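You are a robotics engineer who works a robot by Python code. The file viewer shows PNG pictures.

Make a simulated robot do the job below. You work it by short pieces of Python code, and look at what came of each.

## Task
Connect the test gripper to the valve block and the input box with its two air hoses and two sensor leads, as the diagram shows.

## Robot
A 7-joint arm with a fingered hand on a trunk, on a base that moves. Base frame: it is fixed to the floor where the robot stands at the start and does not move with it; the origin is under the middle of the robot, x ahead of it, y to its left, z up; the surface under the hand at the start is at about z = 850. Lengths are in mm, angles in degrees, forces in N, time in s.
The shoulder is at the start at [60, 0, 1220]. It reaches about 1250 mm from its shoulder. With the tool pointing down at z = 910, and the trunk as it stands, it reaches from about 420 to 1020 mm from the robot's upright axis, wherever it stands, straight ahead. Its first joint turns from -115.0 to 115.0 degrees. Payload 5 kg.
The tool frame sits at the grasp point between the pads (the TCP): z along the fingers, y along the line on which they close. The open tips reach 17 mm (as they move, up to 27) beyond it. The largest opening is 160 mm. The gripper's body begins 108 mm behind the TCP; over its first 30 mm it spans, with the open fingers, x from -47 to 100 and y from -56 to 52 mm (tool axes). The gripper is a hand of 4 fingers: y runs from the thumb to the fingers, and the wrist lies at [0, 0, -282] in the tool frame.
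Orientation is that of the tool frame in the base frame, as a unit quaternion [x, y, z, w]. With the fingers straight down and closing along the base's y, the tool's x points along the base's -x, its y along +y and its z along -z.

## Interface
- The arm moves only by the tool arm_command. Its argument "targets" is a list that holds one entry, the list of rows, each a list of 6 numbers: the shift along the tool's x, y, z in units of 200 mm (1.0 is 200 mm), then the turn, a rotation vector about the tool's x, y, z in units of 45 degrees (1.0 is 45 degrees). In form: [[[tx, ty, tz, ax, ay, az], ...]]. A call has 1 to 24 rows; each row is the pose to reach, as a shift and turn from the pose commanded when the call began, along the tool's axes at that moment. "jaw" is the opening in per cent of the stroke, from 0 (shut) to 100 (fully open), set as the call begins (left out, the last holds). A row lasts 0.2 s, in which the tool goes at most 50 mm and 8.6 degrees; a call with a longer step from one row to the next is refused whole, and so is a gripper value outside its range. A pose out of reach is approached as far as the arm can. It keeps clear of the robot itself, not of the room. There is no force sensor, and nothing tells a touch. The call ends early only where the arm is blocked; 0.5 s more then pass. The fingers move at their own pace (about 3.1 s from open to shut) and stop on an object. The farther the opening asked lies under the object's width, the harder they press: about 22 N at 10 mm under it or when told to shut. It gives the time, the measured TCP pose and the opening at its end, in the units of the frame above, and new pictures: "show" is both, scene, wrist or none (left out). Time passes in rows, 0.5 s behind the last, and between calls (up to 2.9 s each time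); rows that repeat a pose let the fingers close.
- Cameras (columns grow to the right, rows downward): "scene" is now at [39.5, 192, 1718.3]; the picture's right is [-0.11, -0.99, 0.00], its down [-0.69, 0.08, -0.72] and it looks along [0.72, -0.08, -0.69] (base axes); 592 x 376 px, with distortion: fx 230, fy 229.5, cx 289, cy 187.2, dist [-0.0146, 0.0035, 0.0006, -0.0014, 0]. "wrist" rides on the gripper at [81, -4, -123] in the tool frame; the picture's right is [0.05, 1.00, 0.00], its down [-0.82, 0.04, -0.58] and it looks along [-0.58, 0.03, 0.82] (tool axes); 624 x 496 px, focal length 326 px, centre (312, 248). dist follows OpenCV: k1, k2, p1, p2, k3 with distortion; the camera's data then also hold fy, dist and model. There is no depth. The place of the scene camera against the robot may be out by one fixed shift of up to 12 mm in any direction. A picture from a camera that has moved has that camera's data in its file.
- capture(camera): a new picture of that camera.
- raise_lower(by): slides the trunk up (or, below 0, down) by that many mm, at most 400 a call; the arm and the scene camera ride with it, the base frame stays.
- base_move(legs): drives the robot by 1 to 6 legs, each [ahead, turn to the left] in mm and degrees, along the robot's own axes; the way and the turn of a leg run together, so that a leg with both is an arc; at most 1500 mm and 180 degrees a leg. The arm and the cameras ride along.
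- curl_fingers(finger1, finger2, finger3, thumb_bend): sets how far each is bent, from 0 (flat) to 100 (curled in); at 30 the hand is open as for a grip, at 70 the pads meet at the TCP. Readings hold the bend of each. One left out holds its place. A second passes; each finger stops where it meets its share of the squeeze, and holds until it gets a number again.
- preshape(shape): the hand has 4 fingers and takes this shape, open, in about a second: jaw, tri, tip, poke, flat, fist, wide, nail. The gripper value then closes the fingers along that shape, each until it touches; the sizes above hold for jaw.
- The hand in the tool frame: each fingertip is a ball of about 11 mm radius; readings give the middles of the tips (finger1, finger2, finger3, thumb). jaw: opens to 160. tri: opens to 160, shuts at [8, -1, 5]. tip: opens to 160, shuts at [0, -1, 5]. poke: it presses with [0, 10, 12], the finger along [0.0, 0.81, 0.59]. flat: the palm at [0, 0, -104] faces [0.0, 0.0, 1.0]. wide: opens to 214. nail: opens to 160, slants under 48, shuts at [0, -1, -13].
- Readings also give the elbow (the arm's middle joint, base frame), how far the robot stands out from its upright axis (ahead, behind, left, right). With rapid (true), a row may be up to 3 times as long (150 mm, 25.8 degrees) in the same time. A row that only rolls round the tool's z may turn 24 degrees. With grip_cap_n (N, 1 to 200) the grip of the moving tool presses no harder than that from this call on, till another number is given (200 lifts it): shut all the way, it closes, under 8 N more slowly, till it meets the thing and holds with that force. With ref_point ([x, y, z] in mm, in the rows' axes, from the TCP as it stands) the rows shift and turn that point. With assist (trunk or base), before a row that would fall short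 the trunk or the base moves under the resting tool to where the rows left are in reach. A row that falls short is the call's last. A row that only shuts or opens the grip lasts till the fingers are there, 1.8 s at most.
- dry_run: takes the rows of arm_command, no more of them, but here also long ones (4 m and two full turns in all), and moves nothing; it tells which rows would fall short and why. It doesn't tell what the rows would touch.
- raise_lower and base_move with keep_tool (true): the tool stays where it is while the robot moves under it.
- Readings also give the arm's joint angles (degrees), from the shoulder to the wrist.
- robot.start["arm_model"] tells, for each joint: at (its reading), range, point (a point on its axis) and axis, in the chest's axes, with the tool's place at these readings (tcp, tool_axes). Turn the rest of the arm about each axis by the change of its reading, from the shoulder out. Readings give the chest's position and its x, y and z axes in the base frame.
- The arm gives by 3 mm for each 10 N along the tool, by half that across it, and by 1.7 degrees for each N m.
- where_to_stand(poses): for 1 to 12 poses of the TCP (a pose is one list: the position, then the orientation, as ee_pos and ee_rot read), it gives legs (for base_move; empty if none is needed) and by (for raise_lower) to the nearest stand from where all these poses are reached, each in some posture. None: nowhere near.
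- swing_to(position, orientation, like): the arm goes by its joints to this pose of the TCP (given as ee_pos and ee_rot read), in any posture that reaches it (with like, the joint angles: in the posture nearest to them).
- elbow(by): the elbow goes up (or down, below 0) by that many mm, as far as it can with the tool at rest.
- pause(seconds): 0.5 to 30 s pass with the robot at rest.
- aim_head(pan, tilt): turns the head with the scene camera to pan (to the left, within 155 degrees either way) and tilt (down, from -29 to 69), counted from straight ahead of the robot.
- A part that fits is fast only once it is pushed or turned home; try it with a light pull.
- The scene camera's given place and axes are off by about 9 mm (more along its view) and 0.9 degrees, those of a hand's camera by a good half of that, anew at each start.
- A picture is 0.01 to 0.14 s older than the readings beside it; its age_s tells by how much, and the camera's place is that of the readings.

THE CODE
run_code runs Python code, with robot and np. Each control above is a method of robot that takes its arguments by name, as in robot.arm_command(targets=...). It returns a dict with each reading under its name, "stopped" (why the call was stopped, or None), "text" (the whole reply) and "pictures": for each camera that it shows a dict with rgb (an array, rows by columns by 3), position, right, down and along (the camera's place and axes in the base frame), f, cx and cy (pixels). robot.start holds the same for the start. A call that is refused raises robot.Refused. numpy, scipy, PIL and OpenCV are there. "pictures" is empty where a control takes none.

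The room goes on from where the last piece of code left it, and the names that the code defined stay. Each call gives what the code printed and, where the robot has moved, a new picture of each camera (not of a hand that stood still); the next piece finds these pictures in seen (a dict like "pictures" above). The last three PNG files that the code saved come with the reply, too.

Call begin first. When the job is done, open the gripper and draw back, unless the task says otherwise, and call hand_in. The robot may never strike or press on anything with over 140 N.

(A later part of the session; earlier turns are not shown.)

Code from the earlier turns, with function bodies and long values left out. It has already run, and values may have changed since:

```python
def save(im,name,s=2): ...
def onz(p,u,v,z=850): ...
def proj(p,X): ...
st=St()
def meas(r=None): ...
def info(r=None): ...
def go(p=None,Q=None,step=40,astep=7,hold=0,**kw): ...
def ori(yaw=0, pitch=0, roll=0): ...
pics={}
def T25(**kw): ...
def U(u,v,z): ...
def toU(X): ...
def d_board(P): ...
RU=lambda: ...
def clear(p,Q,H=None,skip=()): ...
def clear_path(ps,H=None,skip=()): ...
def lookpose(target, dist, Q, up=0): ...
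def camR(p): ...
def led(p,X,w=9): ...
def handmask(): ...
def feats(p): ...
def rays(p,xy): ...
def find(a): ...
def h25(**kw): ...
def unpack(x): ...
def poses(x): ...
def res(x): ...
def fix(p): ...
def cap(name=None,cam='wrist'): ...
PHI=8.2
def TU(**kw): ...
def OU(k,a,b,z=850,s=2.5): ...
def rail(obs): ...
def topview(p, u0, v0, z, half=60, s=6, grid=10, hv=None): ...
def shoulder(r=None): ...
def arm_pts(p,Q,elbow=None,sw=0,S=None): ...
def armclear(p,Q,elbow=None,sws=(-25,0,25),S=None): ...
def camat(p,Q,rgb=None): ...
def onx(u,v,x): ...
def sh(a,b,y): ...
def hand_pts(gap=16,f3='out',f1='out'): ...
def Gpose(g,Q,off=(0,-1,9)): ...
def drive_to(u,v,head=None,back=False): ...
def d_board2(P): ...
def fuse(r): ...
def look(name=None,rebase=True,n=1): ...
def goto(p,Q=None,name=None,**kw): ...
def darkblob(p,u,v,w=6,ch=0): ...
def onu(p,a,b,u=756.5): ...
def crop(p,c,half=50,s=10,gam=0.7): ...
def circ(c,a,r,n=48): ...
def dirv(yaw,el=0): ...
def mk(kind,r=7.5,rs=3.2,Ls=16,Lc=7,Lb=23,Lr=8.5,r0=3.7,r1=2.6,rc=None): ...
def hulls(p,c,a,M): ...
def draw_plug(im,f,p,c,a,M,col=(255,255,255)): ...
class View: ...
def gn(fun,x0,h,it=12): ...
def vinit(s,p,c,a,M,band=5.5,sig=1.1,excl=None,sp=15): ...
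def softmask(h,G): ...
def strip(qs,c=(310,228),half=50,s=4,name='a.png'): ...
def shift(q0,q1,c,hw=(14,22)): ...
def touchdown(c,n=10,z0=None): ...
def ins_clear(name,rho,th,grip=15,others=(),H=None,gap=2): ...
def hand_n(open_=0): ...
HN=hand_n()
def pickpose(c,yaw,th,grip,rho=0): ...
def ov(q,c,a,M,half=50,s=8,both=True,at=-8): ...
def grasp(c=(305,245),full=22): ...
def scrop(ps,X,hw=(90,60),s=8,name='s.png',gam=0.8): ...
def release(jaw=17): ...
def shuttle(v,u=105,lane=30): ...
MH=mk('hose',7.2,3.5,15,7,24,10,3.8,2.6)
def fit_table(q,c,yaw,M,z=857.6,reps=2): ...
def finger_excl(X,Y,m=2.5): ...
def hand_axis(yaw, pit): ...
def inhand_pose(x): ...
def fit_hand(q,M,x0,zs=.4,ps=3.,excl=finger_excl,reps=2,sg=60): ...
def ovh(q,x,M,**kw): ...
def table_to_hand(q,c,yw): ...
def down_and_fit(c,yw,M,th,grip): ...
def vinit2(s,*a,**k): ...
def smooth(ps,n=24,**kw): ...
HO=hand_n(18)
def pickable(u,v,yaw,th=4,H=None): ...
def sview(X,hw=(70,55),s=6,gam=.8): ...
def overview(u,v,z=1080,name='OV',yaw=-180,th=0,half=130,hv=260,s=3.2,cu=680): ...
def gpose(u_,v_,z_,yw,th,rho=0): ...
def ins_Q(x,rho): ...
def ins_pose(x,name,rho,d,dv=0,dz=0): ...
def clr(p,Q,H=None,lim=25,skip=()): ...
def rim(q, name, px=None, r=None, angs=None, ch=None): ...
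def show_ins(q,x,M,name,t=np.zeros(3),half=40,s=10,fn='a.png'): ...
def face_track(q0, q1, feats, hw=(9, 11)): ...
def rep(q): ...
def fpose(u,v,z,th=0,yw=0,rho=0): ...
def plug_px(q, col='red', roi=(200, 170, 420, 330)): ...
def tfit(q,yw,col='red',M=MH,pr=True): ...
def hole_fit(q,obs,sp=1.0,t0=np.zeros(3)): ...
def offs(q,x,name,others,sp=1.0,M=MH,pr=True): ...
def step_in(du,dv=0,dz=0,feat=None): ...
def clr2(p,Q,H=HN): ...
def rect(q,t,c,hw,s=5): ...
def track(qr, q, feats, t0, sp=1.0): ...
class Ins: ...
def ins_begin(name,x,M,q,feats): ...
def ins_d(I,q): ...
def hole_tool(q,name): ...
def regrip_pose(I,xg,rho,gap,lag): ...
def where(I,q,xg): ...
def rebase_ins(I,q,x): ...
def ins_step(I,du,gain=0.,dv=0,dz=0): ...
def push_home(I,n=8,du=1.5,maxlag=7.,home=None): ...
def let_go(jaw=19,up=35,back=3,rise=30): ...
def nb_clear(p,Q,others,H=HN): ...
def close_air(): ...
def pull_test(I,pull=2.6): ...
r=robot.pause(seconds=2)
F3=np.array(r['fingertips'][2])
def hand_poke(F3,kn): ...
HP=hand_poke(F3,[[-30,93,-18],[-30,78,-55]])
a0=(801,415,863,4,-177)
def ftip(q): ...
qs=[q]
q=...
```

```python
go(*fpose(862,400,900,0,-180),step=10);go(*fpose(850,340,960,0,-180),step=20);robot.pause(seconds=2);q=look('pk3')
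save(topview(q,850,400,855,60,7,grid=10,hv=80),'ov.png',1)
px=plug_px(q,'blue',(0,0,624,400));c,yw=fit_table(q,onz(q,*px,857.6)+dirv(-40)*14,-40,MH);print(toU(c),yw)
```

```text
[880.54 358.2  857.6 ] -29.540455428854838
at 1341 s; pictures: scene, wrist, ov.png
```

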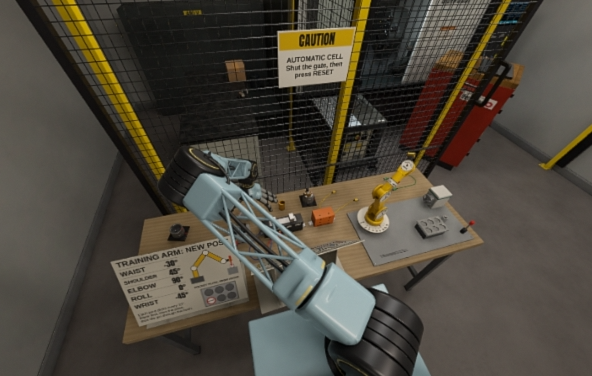

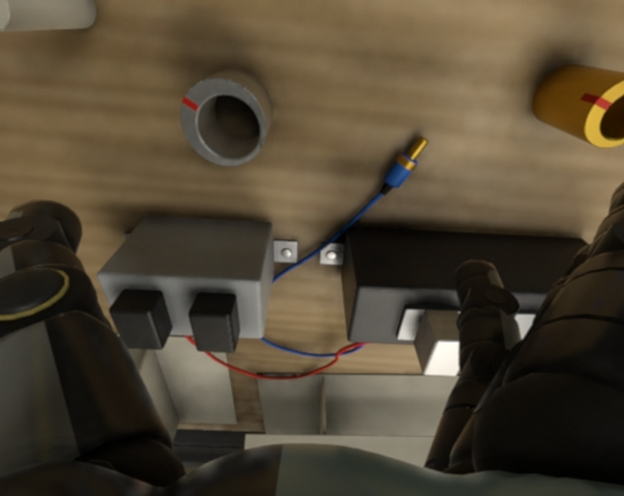

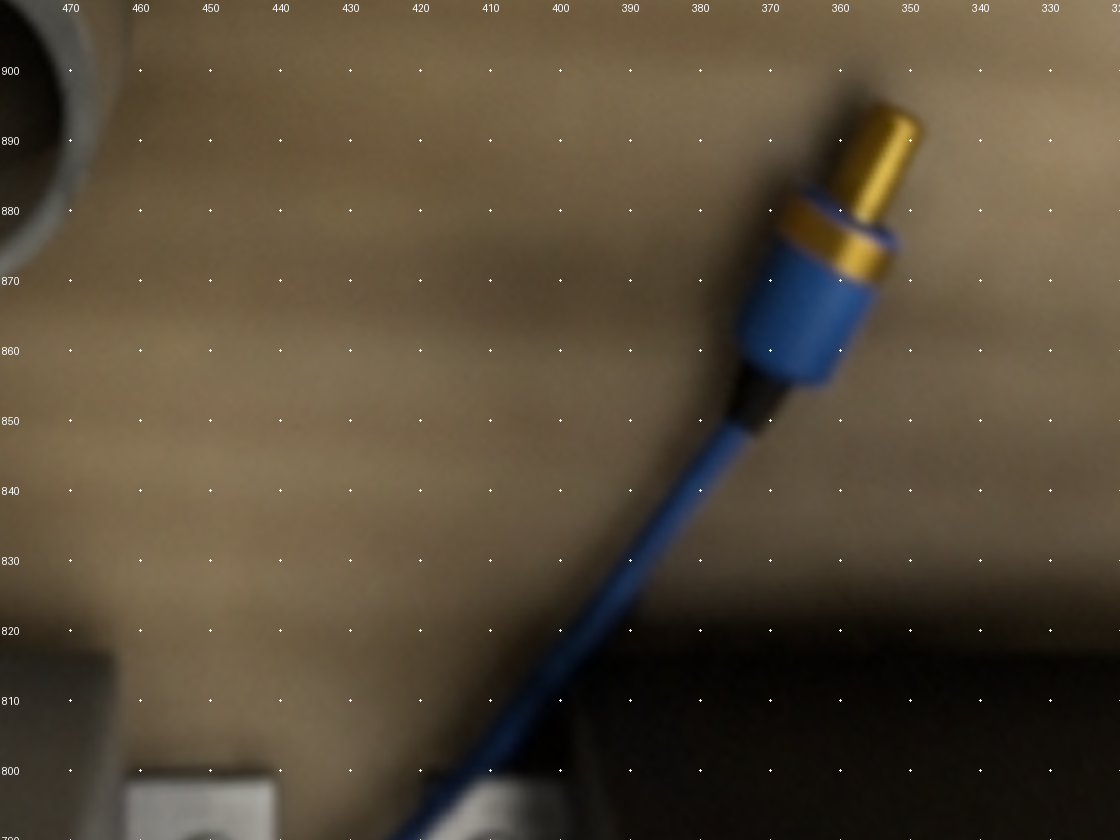

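```python
for a in[(829,388,862.5,2,-180),(868,367,862.5,0,-180)]: print(clr(*fpose(*a),HP,lim=30))
go(*fpose(832,388,900,2,-180),step=20);go(*fpose(829.5,388,873,2,-180),step=6);q=look(rebase=False);e=ftip(q)-[829.5,388,873];print(ftip(q))
go(*fpose(829.5-e[0]*.7,389-e[1]*.7,862,2,-180),step=2.5);q=look(rebase=False);print(ftip(q),q['tips'][2]);qs=[q]
for du,dv in[(12,-7.5),(13,-8),(13,-7)]:
    go(st.p+U(du,dv,0),step=4);q=look(rebase=False);qs.append(q);print(ftip(q),q['tips'][2])
strip(qs,c=(510,225),half=100,s=2)
```

```text
{'grip': 3.0, 'table': 1.5}
{'ring': 28.9, 'table': 1.5}
[830.   387.5  871.48]
[828.96 388.32 863.41] [-30.2  90.9   5.5]
[838.19 381.32 862.81] [-30.2  90.9   5.5]
[852.08 372.72 860.98] [-30.1  91.5   7.6]
[866.78 365.82 862.11] [-30.2  90.1   7. ]
at 1351 s; pictures: scene, wrist, a.png
```

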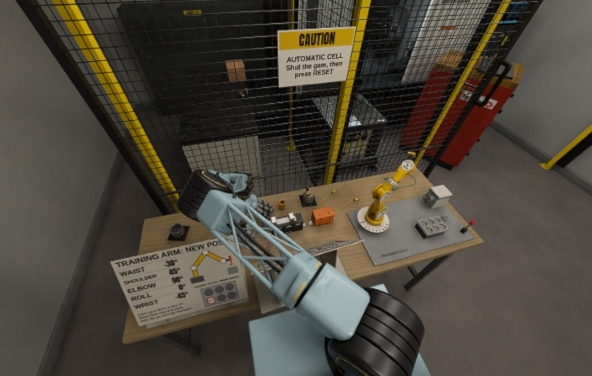

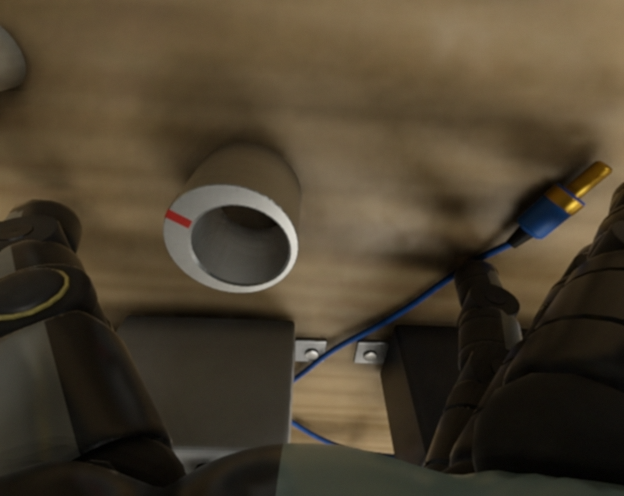

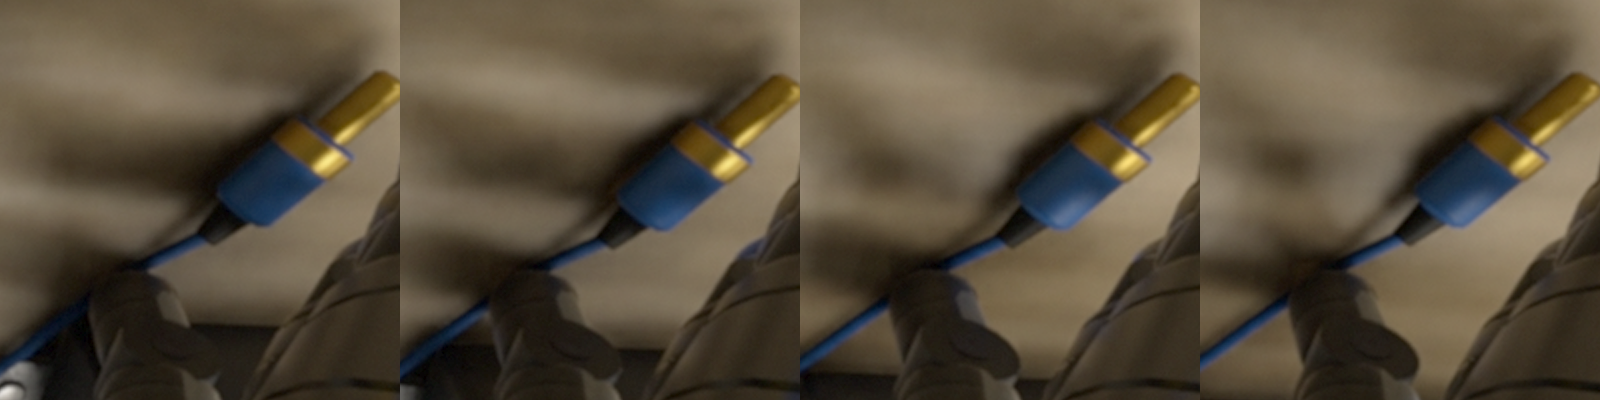

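```python
go(st.p+U(4,-2,0),step=3);go(st.p+U(0,0,8),step=2);go(st.p+U(0,0,30),step=10);robot.pause(seconds=1)
go(U(900,380,1010),ori(PHI-180));go(U(890,355,1000),ori(PHI-110));robot.preshape(shape='nail');go(U(890,350,950),ori(PHI-40,4),jaw=17,hold=8);q=look('bN')
px=plug_px(q,'blue',(100,20,520,400));c,yw=fit_table(q,onz(q,*px,857.6)+dirv(-30)*14,-30,MH);print(toU(c),yw);info()
for y_ in(-25,-30,-35,-40,-45,-50): print(y_,clr(*pickpose(c-dirv(yw)*16.5,y_,4,0),HO,lim=30))
save(ov(q,c,dirv(yw),MH,50,7),'a.png',1)
```

```text
[900.12 312.59 857.6 ] -29.054875471908797
t 1363.8 pos [832.0, 473.0, 948.1] rot [0.276, 0.96, -0.011, 0.034] w 28.9 stopped None 
  J [-20.7, 64.3, -17.8, 89.4, 27.9, 27.8, -61.6] elbow [542.7, 496.5, 1603.8] base [66.9, 272.0, 7.8] chest z 1424.4
-25 {'grip': -1.4, 'ring': -0.8, 'table': -0.1}
-30 {'grip': 0.3, 'ring': 5.3, 'table': -0.1}
-35 {'grip': 7.9, 'ring': 13.8, 'table': -0.1}
-40 {'grip': 6.9, 'ring': 23.7, 'table': -0.1}
-45 {'grip': 2.5, 'table': -0.1}
-50 {'grip': -1.5, 'table': -0.1}
at 1364 s; pictures: scene, wrist, a.png
```

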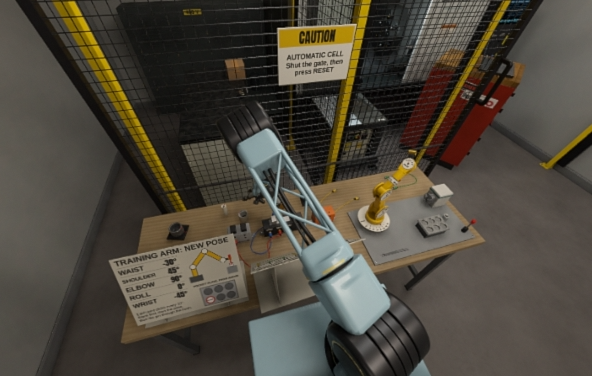

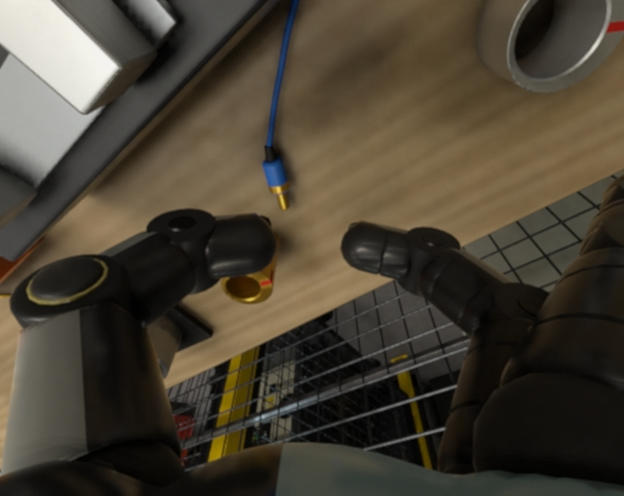

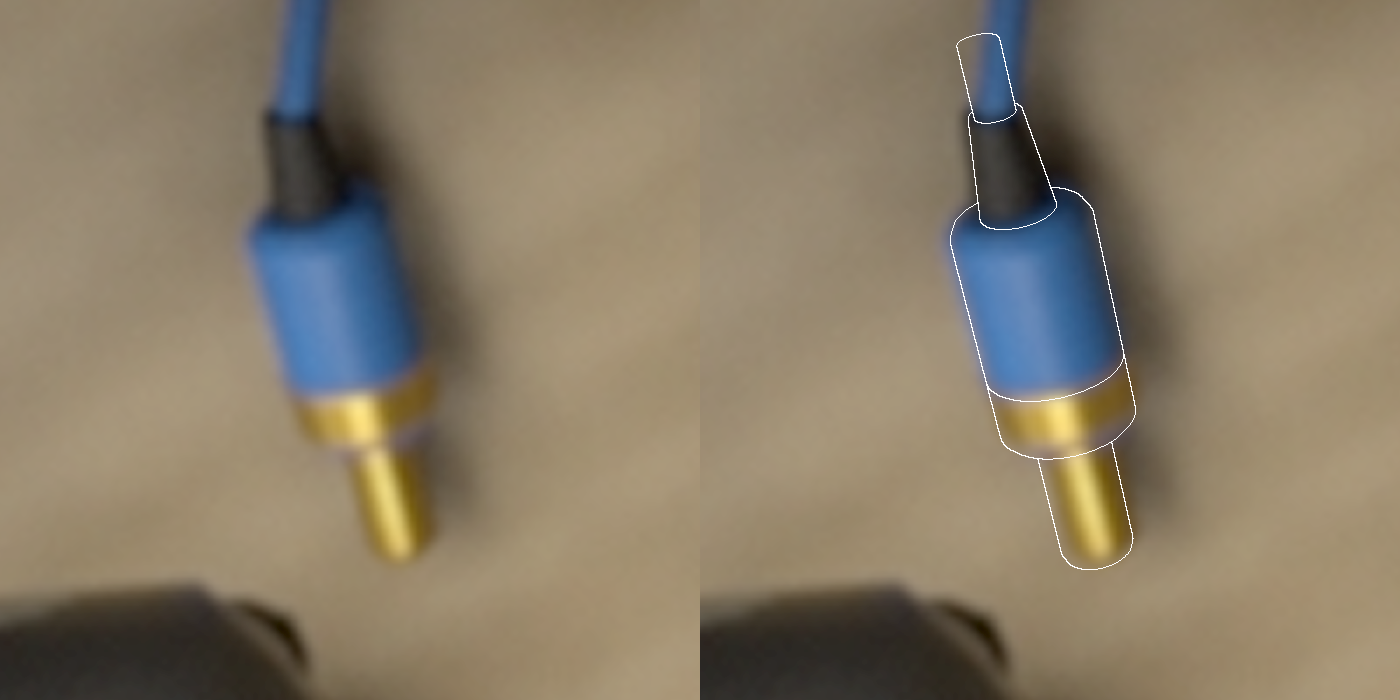

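```python
def down2(c,yw,M,th,grip,hy,col):
    pose=lambda c,yw:pickpose(c-dirv(yw)*grip,hy,th,0)
    p,Q=pose(c,yw);go(p+[0,0,30],Q,step=20);q=look();c,yw=fit_table(q,c,yw,M,reps=1)
    p,Q=pose(c,yw);go(p+[0,0,6],Q,step=6);q=look(rebase=False);c,yw=fit_table(q,c,yw,M,reps=1)
    p2,Q2=pose(c,yw);d=p2+[0,0,4]-q['ee'][0];print('corr',toU(d),toU(c),yw)
    go(st.p+d,Q2*q['ee'][1].inv()*st.R)
    q=touchdown(proj(q,c-dirv(yw)*8)[0],9)
    c,yw=fit_table(q,c,yw,M,reps=1);x=table_to_hand(q,c,yw);print('before closing',x,toU(q['ee'][0]),toU(st.p));return x,q
x,q=down2(c,yw,MH,3,16.5,-34,'blue')
save(ovh(q,x,MH,half=50,s=7),'a.png',1)
```

```text
corr [ 0.66 -1.05 -3.86] [899.36 312.94 857.6 ] -29.2100468068175
   850.0 851.5 [-0.61  1.71] [  0.1  24.6 -10.6   0.1 -27.  -14.2]
   849.0 851.5 [-0.07  0.07] [  0.1  24.6 -10.6   0.1 -27.  -14.2]
   848.0 849.6 [0.34 2.03] [ -0.7  24.6 -10.6   0.1 -27.  -14.2]
   847.0 849.0 [-0.26  0.63] [  0.   24.  -11.8   0.1 -27.  -14.2]
   846.0 848.5 [0.33 0.25] [  0.   24.  -11.8   0.1 -27.  -14.2]
   845.0 848.6 [ 0.2  -0.18] [  0.   24.  -11.8   0.1 -27.  -14.2]
before closing [15.53 -1.06 -9.05  5.97  2.55] [885.34 321.27 848.56] [885.58 321.17 845.05]
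at 1374 s; pictures: scene, wrist, a.png
```

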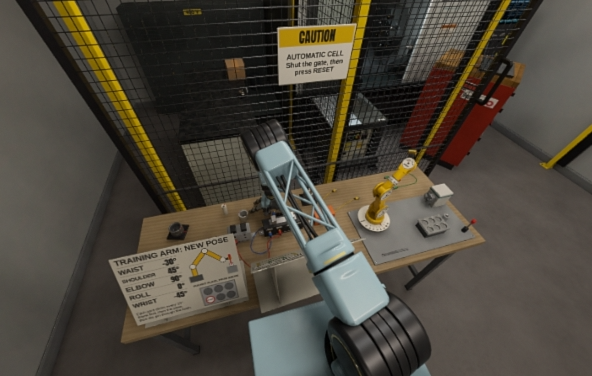

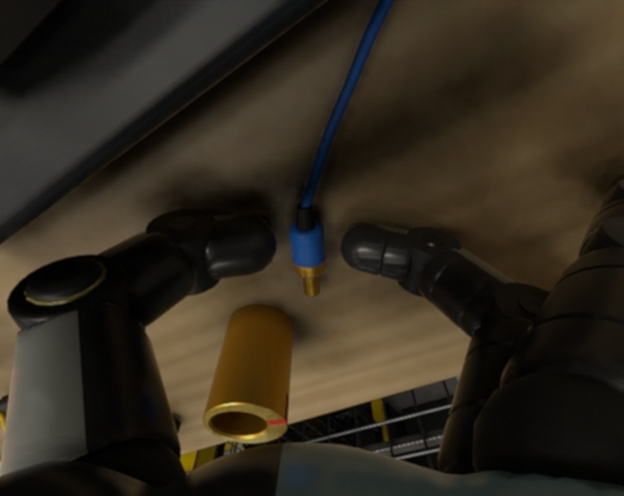

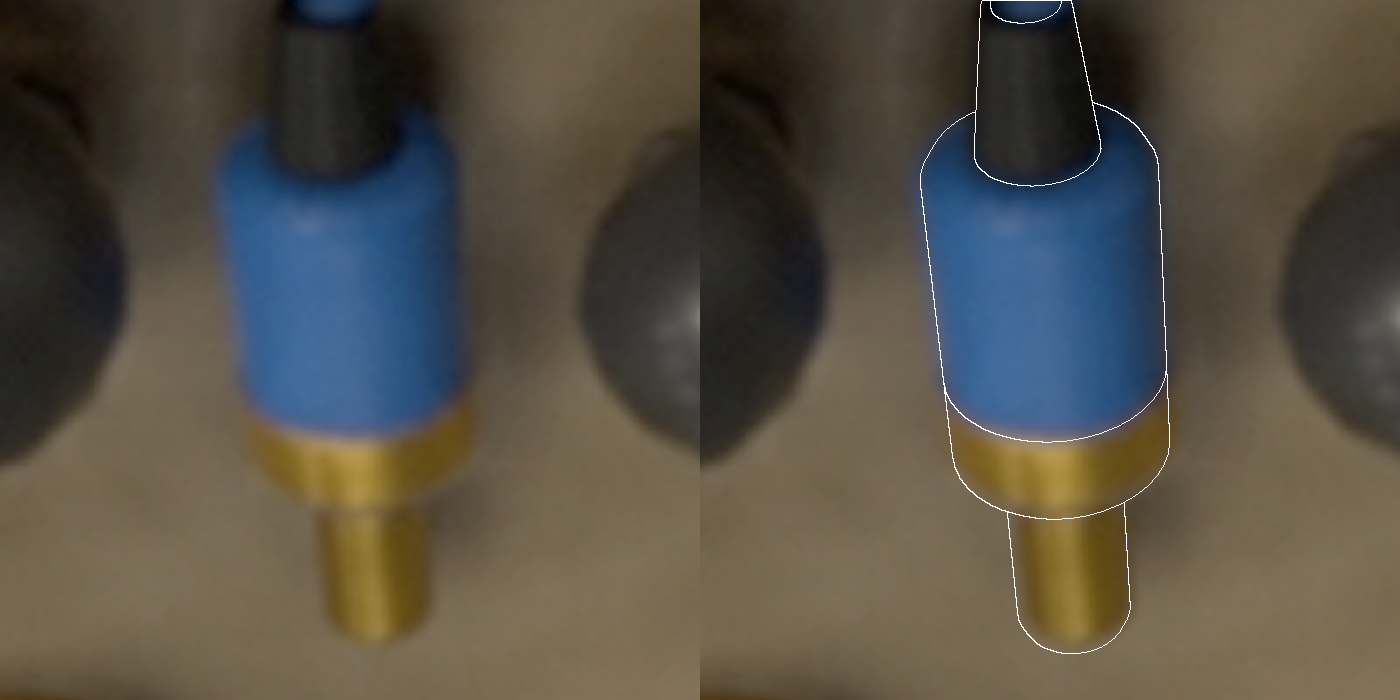

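```python
def grasp2(full=22,lift=(0,0,18)):
    go(st.p+[0,0,0.5]);q0=look(rebase=False)
    r=go(jaw=0,grip_cap_n=5,hold=10);print(r['width'],r['fingertips'])
    r=go(jaw=0,grip_cap_n=11,hold=6);q1=look(rebase=False);print(r['width'],r['fingertips'])
    go(st.p+U(*lift),step=4);q2=look(rebase=False)
    r=go(jaw=0,grip_cap_n=full,hold=8);print(r['width'],r['fingertips'])
    robot.curl_fingers(finger1=0,finger3=0);robot.pause(seconds=3)
    q3=look(rebase=False);print(st.r['bend'],st.r['fingertips'])
    strip([q0,q1,q2,q3],c=(305,245),half=55);return q0,q1,q2,q3
qs=grasp2(lift=(2,0,18));pics['nHeld']=qs[-1]
for q in qs[1:]: print(fit_hand(q,MH,[15.5,-1.7,-8.8,2,2.6],zs=.3))
```

```text
10.3 [[30.6, 116.2, -6.8], [-0.2, 14.4, -12.0], [-30.2, 111.6, -4.8], [0.2, -19.9, -14.1]]
8.5 [[29.9, 114.3, -5.5], [0.0, 13.1, -11.7], [-29.2, 107.6, -3.1], [-0.6, -19.9, -14.0]]
6.8 [[29.6, 97.0, 3.0], [0.0, 13.1, -11.7], [-29.5, 95.4, 3.4], [1.1, -18.3, -13.9]]
[0.0, 74.0, 5.0, 58.0] [[30.5, 126.8, -16.4], [0.0, 13.1, -11.7], [-30.3, 121.0, -13.1], [1.1, -18.3, -13.9]]
[15.04 -2.41 -8.83  2.17  3.44]
[15.01 -2.52 -8.83  1.95  3.08]
[14.81 -2.39 -8.82  1.45  3.49]
at 1388 s; pictures: scene, wrist, a.png
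```

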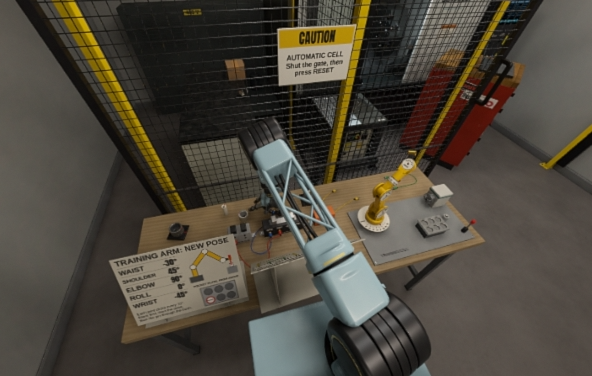

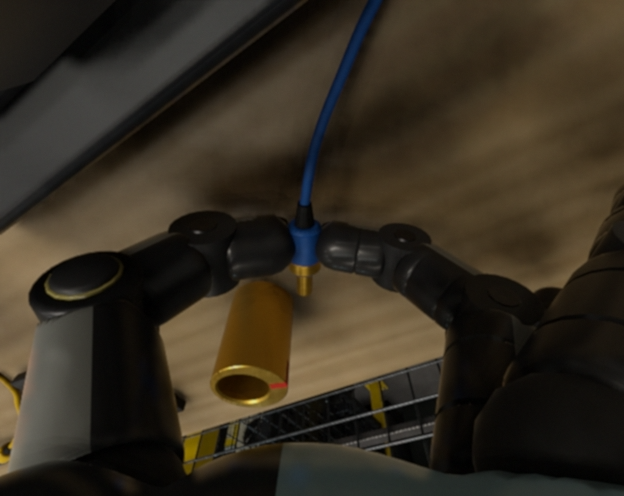

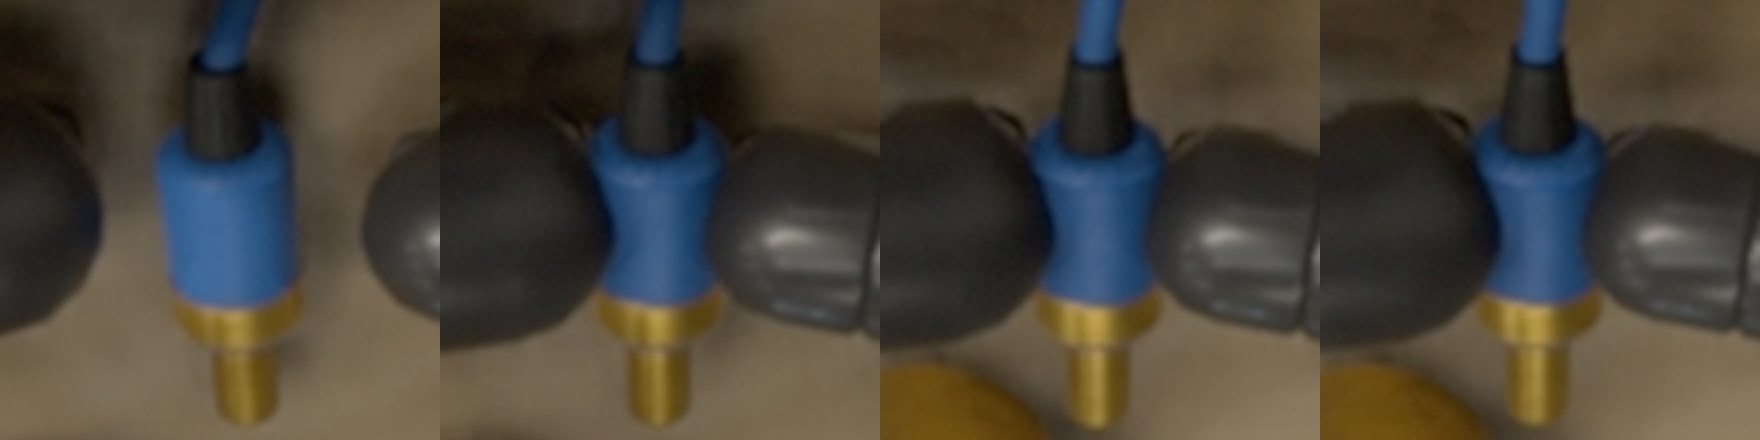

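```python
xh=np.array([15.1,-2.4,-8.8,1.4,2.7]);rho=29
for r_ in(26,29,32,35): print(r_,clr2(*ins_pose(xh,'B',r_,0)),nb_clear(*ins_pose(xh,'B',r_,0),['A']))
w=[gpose(888,335,925,-32,3),gpose(870,385,990,-20,3),gpose(800,430,1030,-5,3),gpose(725,455,1020,0,3,10)]
print([clear_path(w[:i+1],HN,skip=['table']) for i in range(4)],[armclear(*a) for a in w])
smooth(w[:2],n=16);q1=look(rebase=False);smooth(w[2:],n=24);q2=look(rebase=False);info()
save(np.hstack([q1['rgb'],q2['rgb']]),'a.png',1.4)
```

```text
26 {'pinch': np.float64(2.7), 'rest': np.float64(6.2), 'at': [-30.0, 93.0, -48.0], 'table': np.float64(18.8), 'board': np.float64(64.1)} 11.5
29 {'pinch': np.float64(2.7), 'rest': np.float64(8.4), 'at': [-30.0, 97.0, -44.0], 'table': np.float64(16.7), 'board': np.float64(62.0)} 13.6
32 {'pinch': np.float64(2.7), 'rest': np.float64(11.0), 'at': [-30.0, 101.0, -40.0], 'table': np.float64(14.6), 'board': np.float64(59.7)} 15.7
35 {'pinch': np.float64(2.7), 'rest': np.float64(13.9), 'at': [-30.0, 101.0, -40.0], 'table': np.float64(12.6), 'board': np.float64(57.4)} 17.4
[(12.4, 'ring'), (12.4, 'ring'), (12.4, 'ring'), (12.4, 'ring')] [[(202, 'board2'), (221, 'board'), (210, 'board')], [(207, 'board2'), (222, 'board2'), (226, 'board2')], [(172, 'board2'), (172, 'board2'), (172, 'board2')], [(129, 'board2'), (129, 'board2'), (129, 'board2')]]
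t 1398.0 pos [654.3, 558.2, 1012.5] rot [-0.069, 0.994, 0.088, 0.018] w 132.9 stopped None 
  J [-8.8, 48.9, 7.7, 116.0, 17.6, 10.7, -93.5] elbow [509.4, 405.4, 1718.3] base [66.9, 272.0, 7.8] chest z 1426.1
at 1398 s; pictures: scene, wrist, a.png
```

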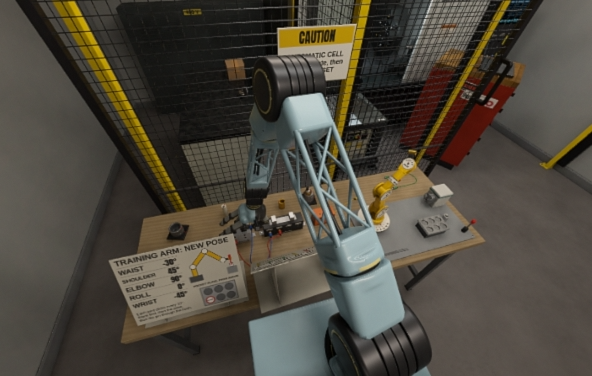

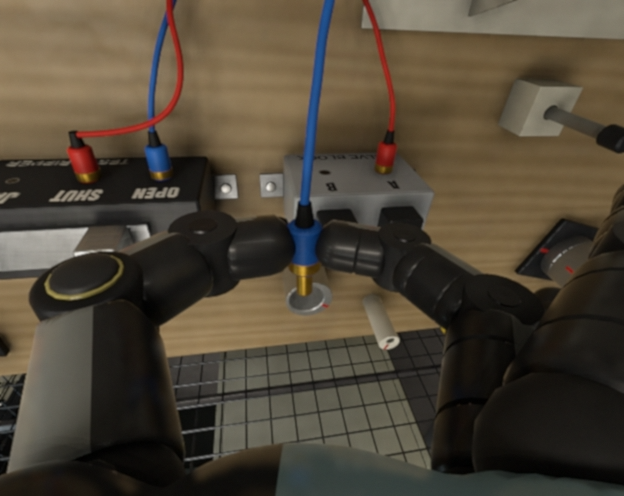

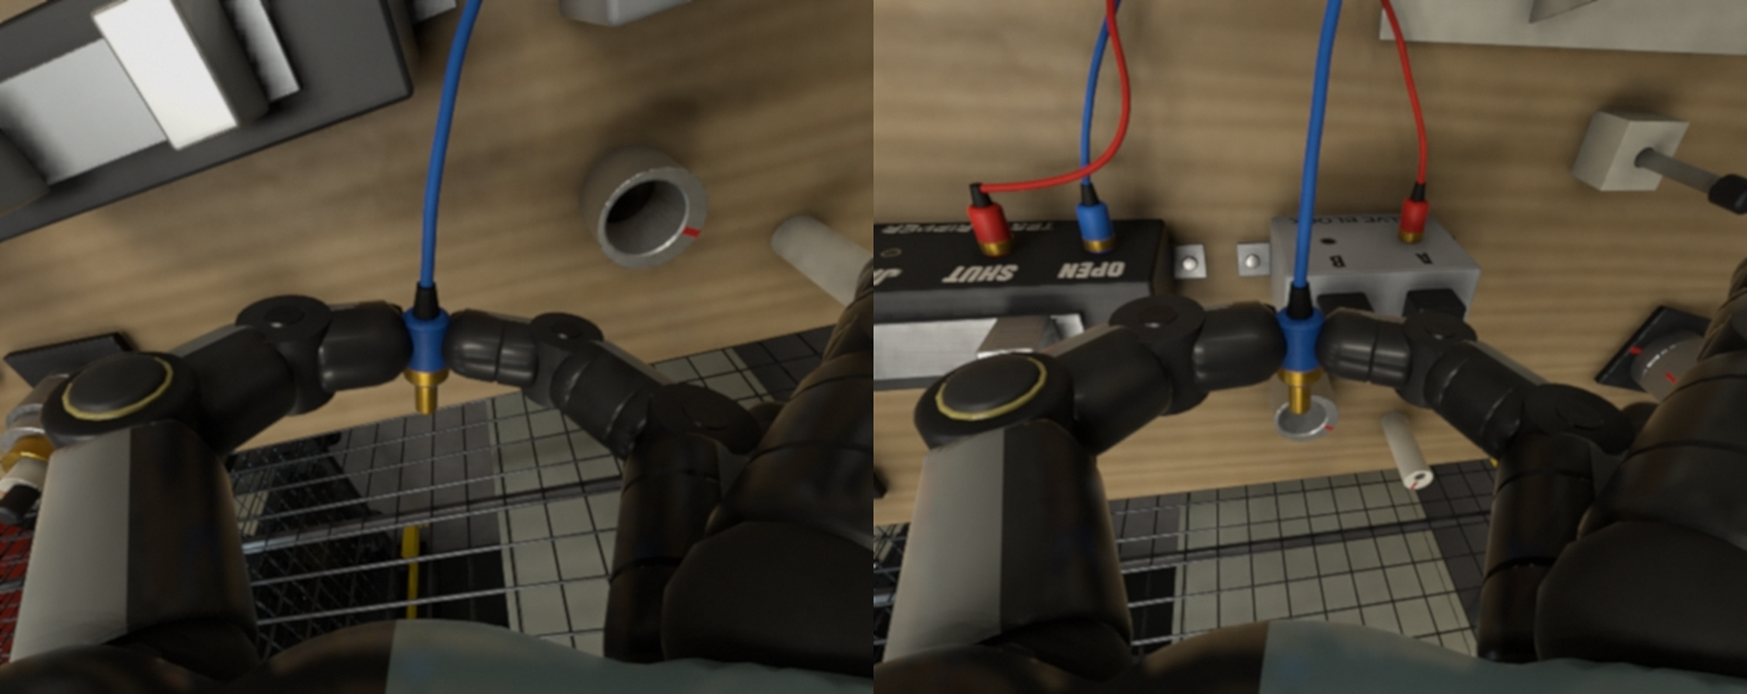

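```python
w=[ins_pose(xh,'B',22,24,dz=60,dv=-15),ins_pose(xh,'B',rho,26,dz=20,dv=-3),ins_pose(xh,'B',rho,28)]
print(clear_path(w,HN),armclear(*w[-1]))
smooth(w,n=22);go(hold=2);info()
q=look('B2',rebase=False);x=fit_hand(q,MH,xh,zs=.2);print(x,shift(pics['nHeld'],q,(305,222),(7,7)))
d=offs(q,xh,'B','B');show_ins(q,xh,MH,'B',q['t'],half=50,s=8)
```

```text
(16.7, 'table') [(90, 'board2'), (117, 'board2'), (125, 'board2')]
t 1403.4 pos [635.4, 593.5, 884.1] rot [-0.051, 0.967, 0.25, 0.0] w 132.9 stopped None 
  J [16.4, 73.0, 30.4, 110.4, 9.5, -0.2, -104.0] elbow [610.3, 235.9, 1535.0] base [66.9, 272.0, 7.8] chest z 1426.1
[14.31 -2.32 -8.79  1.35  4.85] [ 0.17 -0.73]
t [-1.69  1.27  1.25] read-cmd [ 0.18 -0.25  1.21] hole-tip [10.11  1.51  0.14] axis [ 0.   -0.21] res [-0.02  0.  ]
at 1404 s; pictures: scene, wrist, a.png
```

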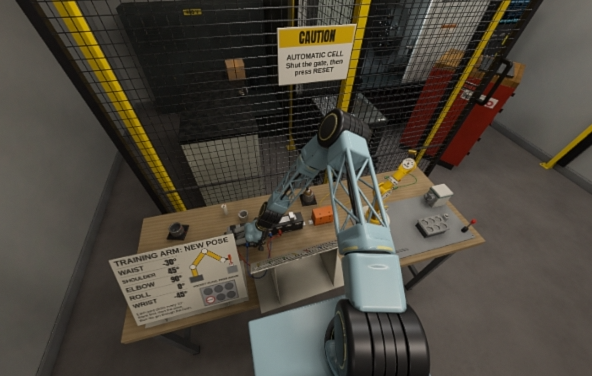

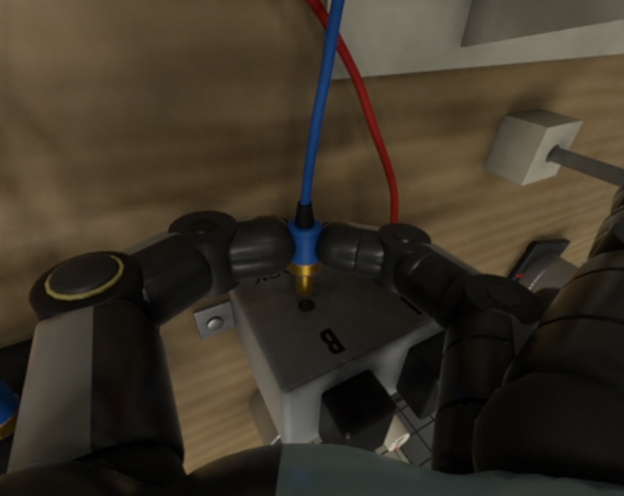

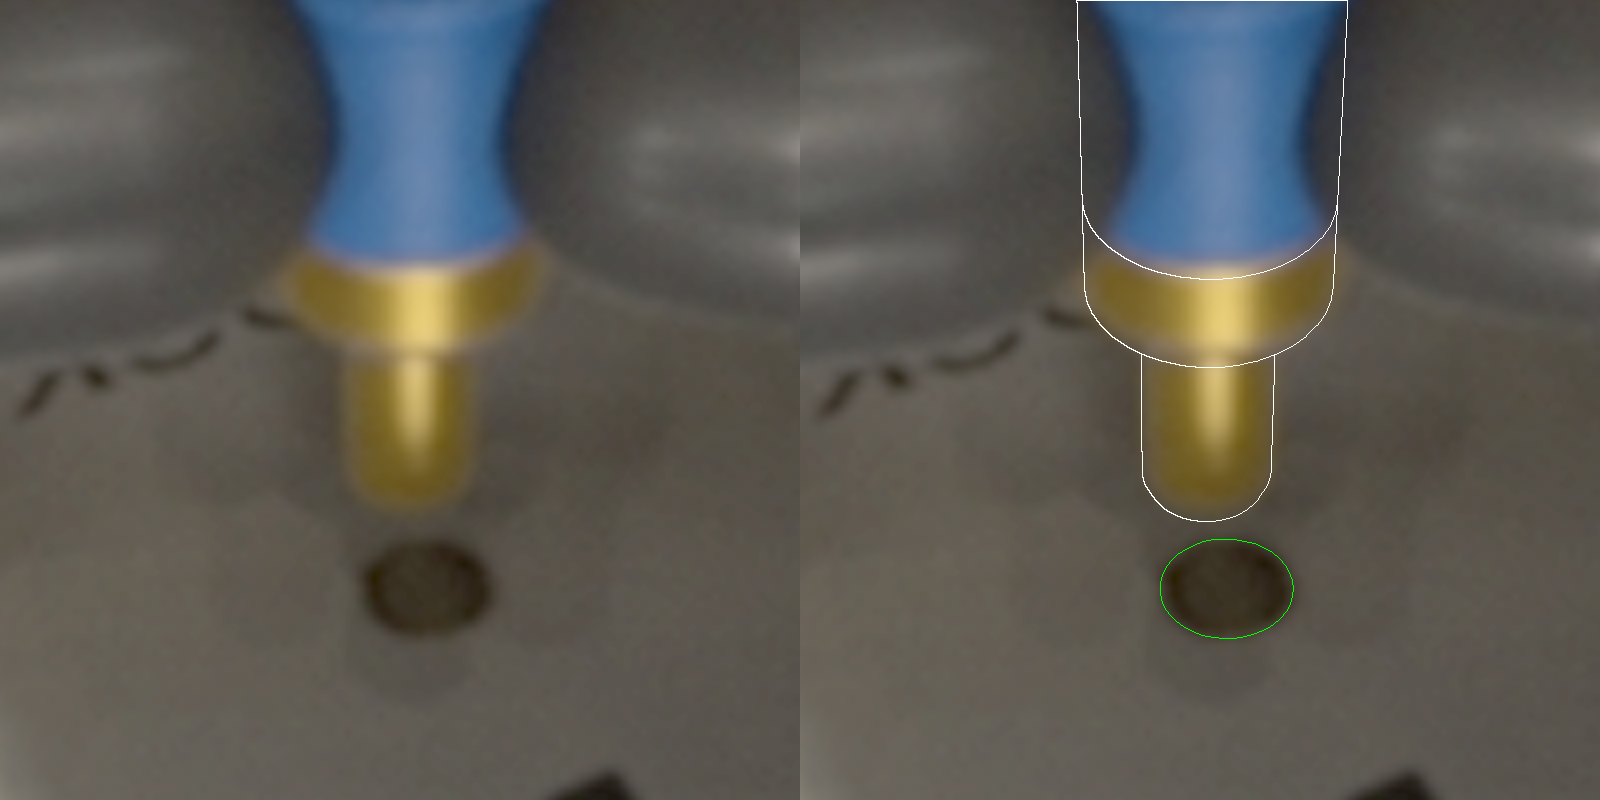

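```python
T0=np.array([-2.1,0.4,1.9]);xh=np.array([14.7,-2.3,-8.4,1.4,3.5]);d=offs(q,xh,'B','B')
I=ins_begin('B',xh,MH,q,[(491,916,7,9),(465,925,7,7)]);I.boot=(305,224)
qs=[ins_step(I,3,.8),ins_step(I,2.5,.6),ins_step(I,2,.6),ins_step(I,1.3,.5)];I.lag0=I.lag[0]
for i in range(5):
    qs.append(ins_step(I,1.6))
    if abs(I.slip[1])>1.6 or I.lag0-I.lag[0]>1.6: break
save(np.hstack([crop(q,(304,277),28,4,gam=.55)[0] for q in qs[2:]]),'a.png',1)
```

```text
t [-2.4   0.96  1.83] read-cmd [ 0.18 -0.25  1.21] hole-tip [9.78 0.71 1.4 ] axis [ 0.39 -0.91] res [-0.02  0.01]
cmd [3.   0.57 1.12] hole-tip [ 6.87 -0.04 -0.01] lag [ 0.09 -0.09  1.49] boot [0.03 0.01] [0.99, 0.95] rot [0.1 0.2 0.1]
cmd [5.5  0.55 1.11] hole-tip [3.95 0.26 0.13] lag [ 0.51 -0.33  1.37] boot [-0.01 -0.06] [0.99, 0.96] rot [0.2 0.2 0.1]
cmd [7.5  0.7  1.19] hole-tip [ 1.83 -0.56 -0.5 ] lag [0.63 0.32 1.89] boot [0.07 0.05] [0.99, 0.96] rot [0.1 0.1 0.1]
cmd [8.8  0.42 0.94] hole-tip [ 0.82 -0.32 -0.26] lag [0.35 0.38 1.93] boot [0.06 0.07] [0.99, 0.96] rot [0.1 0.2 0.1]
cmd [10.4   0.42  0.94] hole-tip [-1.45 -0.02  0.04] lag [1.01 0.07 1.62] boot [0.09 0.08] [0.99, 0.95] rot [0.1 0.2 0.1]
cmd [12.    0.42  0.94] hole-tip [-2.29  0.12  0.19] lag [ 0.26 -0.09  1.43] boot [0.08 0.13] [0.99, 0.96] rot [0.1 0.1 0.1]
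cmd [13.6   0.42  0.94] hole-tip [-4.63 -0.43  0.48] lag [1.   0.48 1.16] boot [ 0.12 -0.  ] [0.99, 0.95] rot [0.1 0.1 0.1]
cmd [15.2   0.42  0.94] hole-tip [-5.9  -0.2  -0.05] lag [0.66 0.23 1.72] boot [ 0.12 -0.01] [0.99, 0.96] rot [0.1 0.2 0.1]
cmd [16.8   0.42  0.94] hole-tip [-6.91 -0.19  0.36] lag [0.08 0.23 1.28] boot [-0.   -0.09] [0.99, 0.96] rot [0.2 0.2 0.1]
at 1413 s; pictures: scene, wrist, a.png
```

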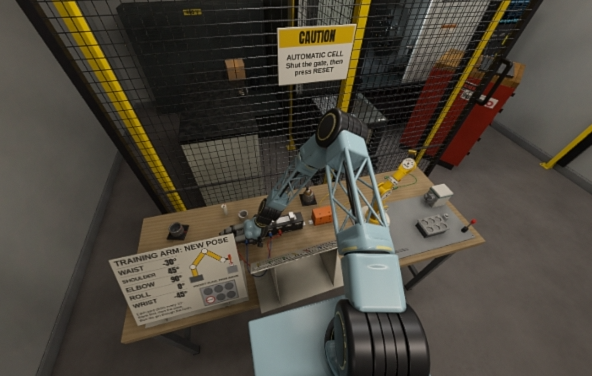

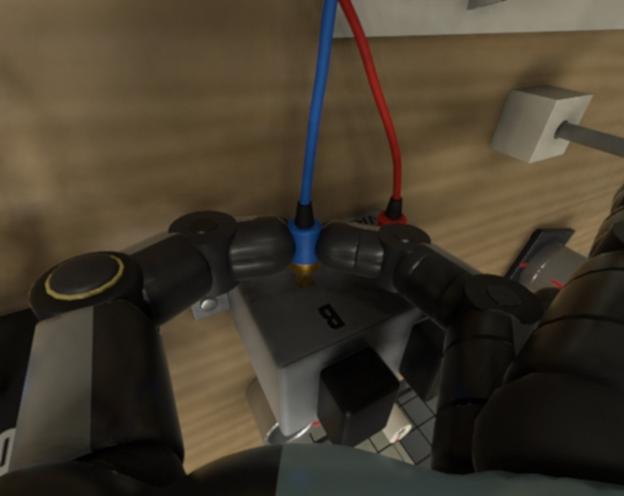

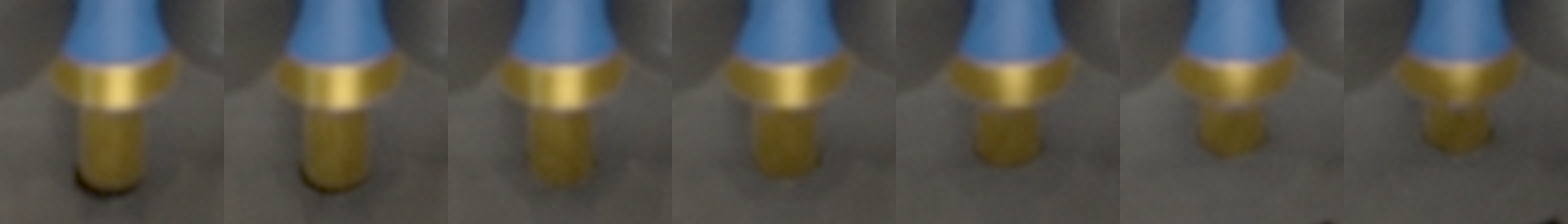

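```python
I.lag0=0.6
qs=push_home(I,n=11,du=1.6,maxlag=5.5)
save(np.hstack([crop(q,(303,255),45,3,gam=.55)[0] for q in qs[-6:]]),'a.png',1)
```

```text
cmd [18.4   0.42  0.94] hole-tip [-8.77 -0.38  0.37] lag [0.33 0.39 1.27] boot [ 0.12 -0.22] [0.99, 0.94] rot [0.2 0.2 0.1]
cmd [20.    0.42  0.94] hole-tip [-10.5   -0.37   0.67] lag [0.45 0.36 1.  ] boot [-0.   -0.22] [0.99, 0.93] rot [0.1 0.2 0. ]
cmd [21.6   0.42  0.94] hole-tip [-11.14  -0.89   0.95] lag [-0.5   0.92  0.71] boot [ 0.15 -0.53] [0.99, 0.93] rot [0.1 0.2 0.1]
cmd [23.2   0.42  0.94] hole-tip [-11.91  -1.04   1.19] lag [-1.35  1.02  0.53] boot [ 0.18 -0.88] [0.99, 0.93] rot [0.1 0.3 0. ]
cmd [24.8   0.42  0.94] hole-tip [-12.73  -0.98   1.31] lag [-2.12  1.01  0.38] boot [ 0.2 -1.2] [0.99, 0.92] rot [0.1 0.2 0.1]
cmd [26.4   0.42  0.94] hole-tip [-13.36  -1.01   1.33] lag [-3.1   1.04  0.4 ] boot [ 0.24 -1.28] [0.99, 0.94] rot [0.1 0.3 0.1]
cmd [28.    0.42  0.94] hole-tip [-13.69  -1.02   1.35] lag [-4.36  1.05  0.37] boot [ 0.2  -1.36] [0.99, 0.95] rot [0.1 0.3 0.1]
cmd [29.6   0.42  0.94] hole-tip [-17.4   -0.88   1.52] lag [-2.25  0.88  0.12] boot [ 0.23 -1.21] [0.99, 0.9] rot [ 0.1  0.2 -0. ]
cmd [31.2   0.42  0.94] hole-tip [-18.35  -0.98   1.41] lag [-2.9   0.99  0.26] boot [ 0.28 -1.42] [0.98, 0.89] rot [0.1 0.2 0. ]
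cmd [32.8   0.42  0.94] hole-tip [-18.37  -0.94   1.26] lag [-4.48  0.94  0.42] boot [ 0.23 -1.56] [0.98, 0.89] rot [0.1 0.2 0. ]
cmd [34.4   0.42  0.94] hole-tip [-19.43  -1.05   1.37] lag [-5.02  0.99  0.28] boot [ 0.41 -3.57] [0.98, 0.9] rot [ 0.1  0.2 -0.1]
at 1423 s; pictures: scene, wrist, a.png
```

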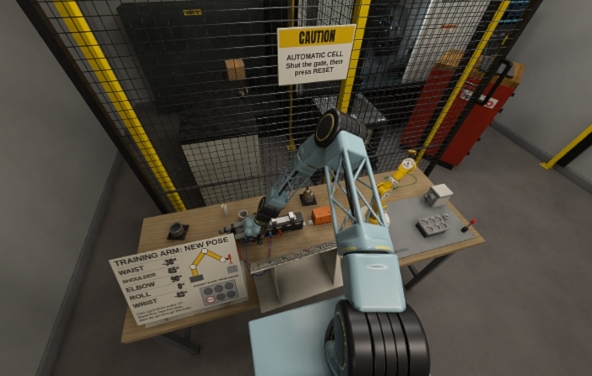

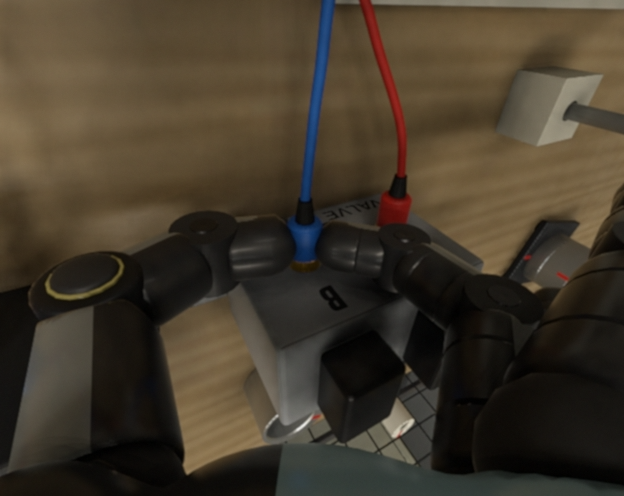

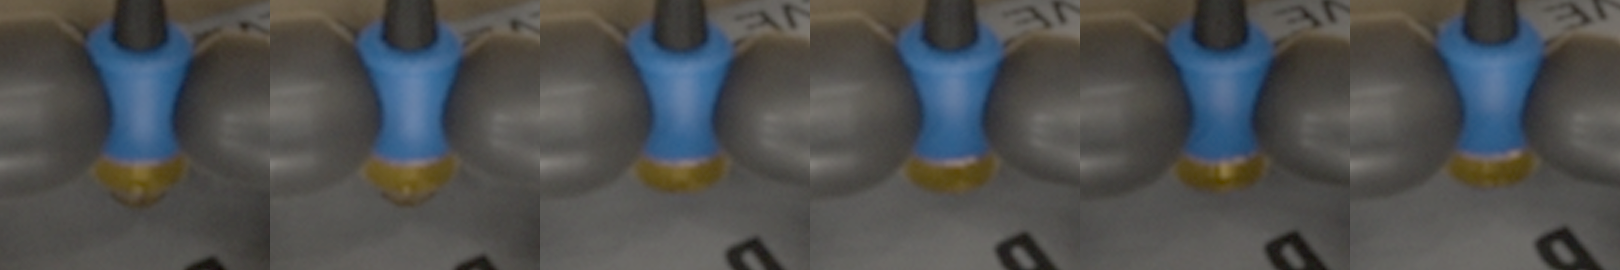

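```python
pull_test(I)
q,q2=let_go(jaw=15,back=4,rise=40)
save(np.hstack([crop(q,(305,245),60,5,gam=.55)[0],crop(q2,(310,180),100,3,gam=.55)[0]]),'a.png',1)
```

```text
cmd [31.9   0.42  0.94] hole-tip [-19.3   -1.03   1.22] lag [-2.65  0.97  0.42] boot [ 0.43 -3.47] [0.98, 0.89] rot [ 0.1  0.2 -0.1]
cmd [29.4   0.42  0.94] hole-tip [-19.07  -0.95   1.39] lag [-0.37  0.89  0.21] boot [ 0.78 -2.55] [0.98, 0.9] rot [ 0.2  0.2 -0.1]
cmd [26.9   0.42  0.94] hole-tip [-18.78  -0.66   1.14] lag [1.84 0.64 0.45] boot [ 1.1  -2.37] [0.98, 0.91] rot [ 0.1  0.1 -0.1]
cmd [25.54  0.42  0.94] hole-tip [-18.41  -0.41   0.95] lag [2.83 0.38 0.64] boot [ 1.16 -2.23] [0.98, 0.91] rot [ 0.2  0.1 -0.1]
cmd [27.78  0.42  0.94] hole-tip [-18.73  -0.51   1.06] lag [0.91 0.47 0.56] boot [ 0.99 -2.72] [0.98, 0.91] rot [ 0.2  0.2 -0.1]
(7.0, 'valve')
at 1433 s; pictures: scene, wrist, a.png
```

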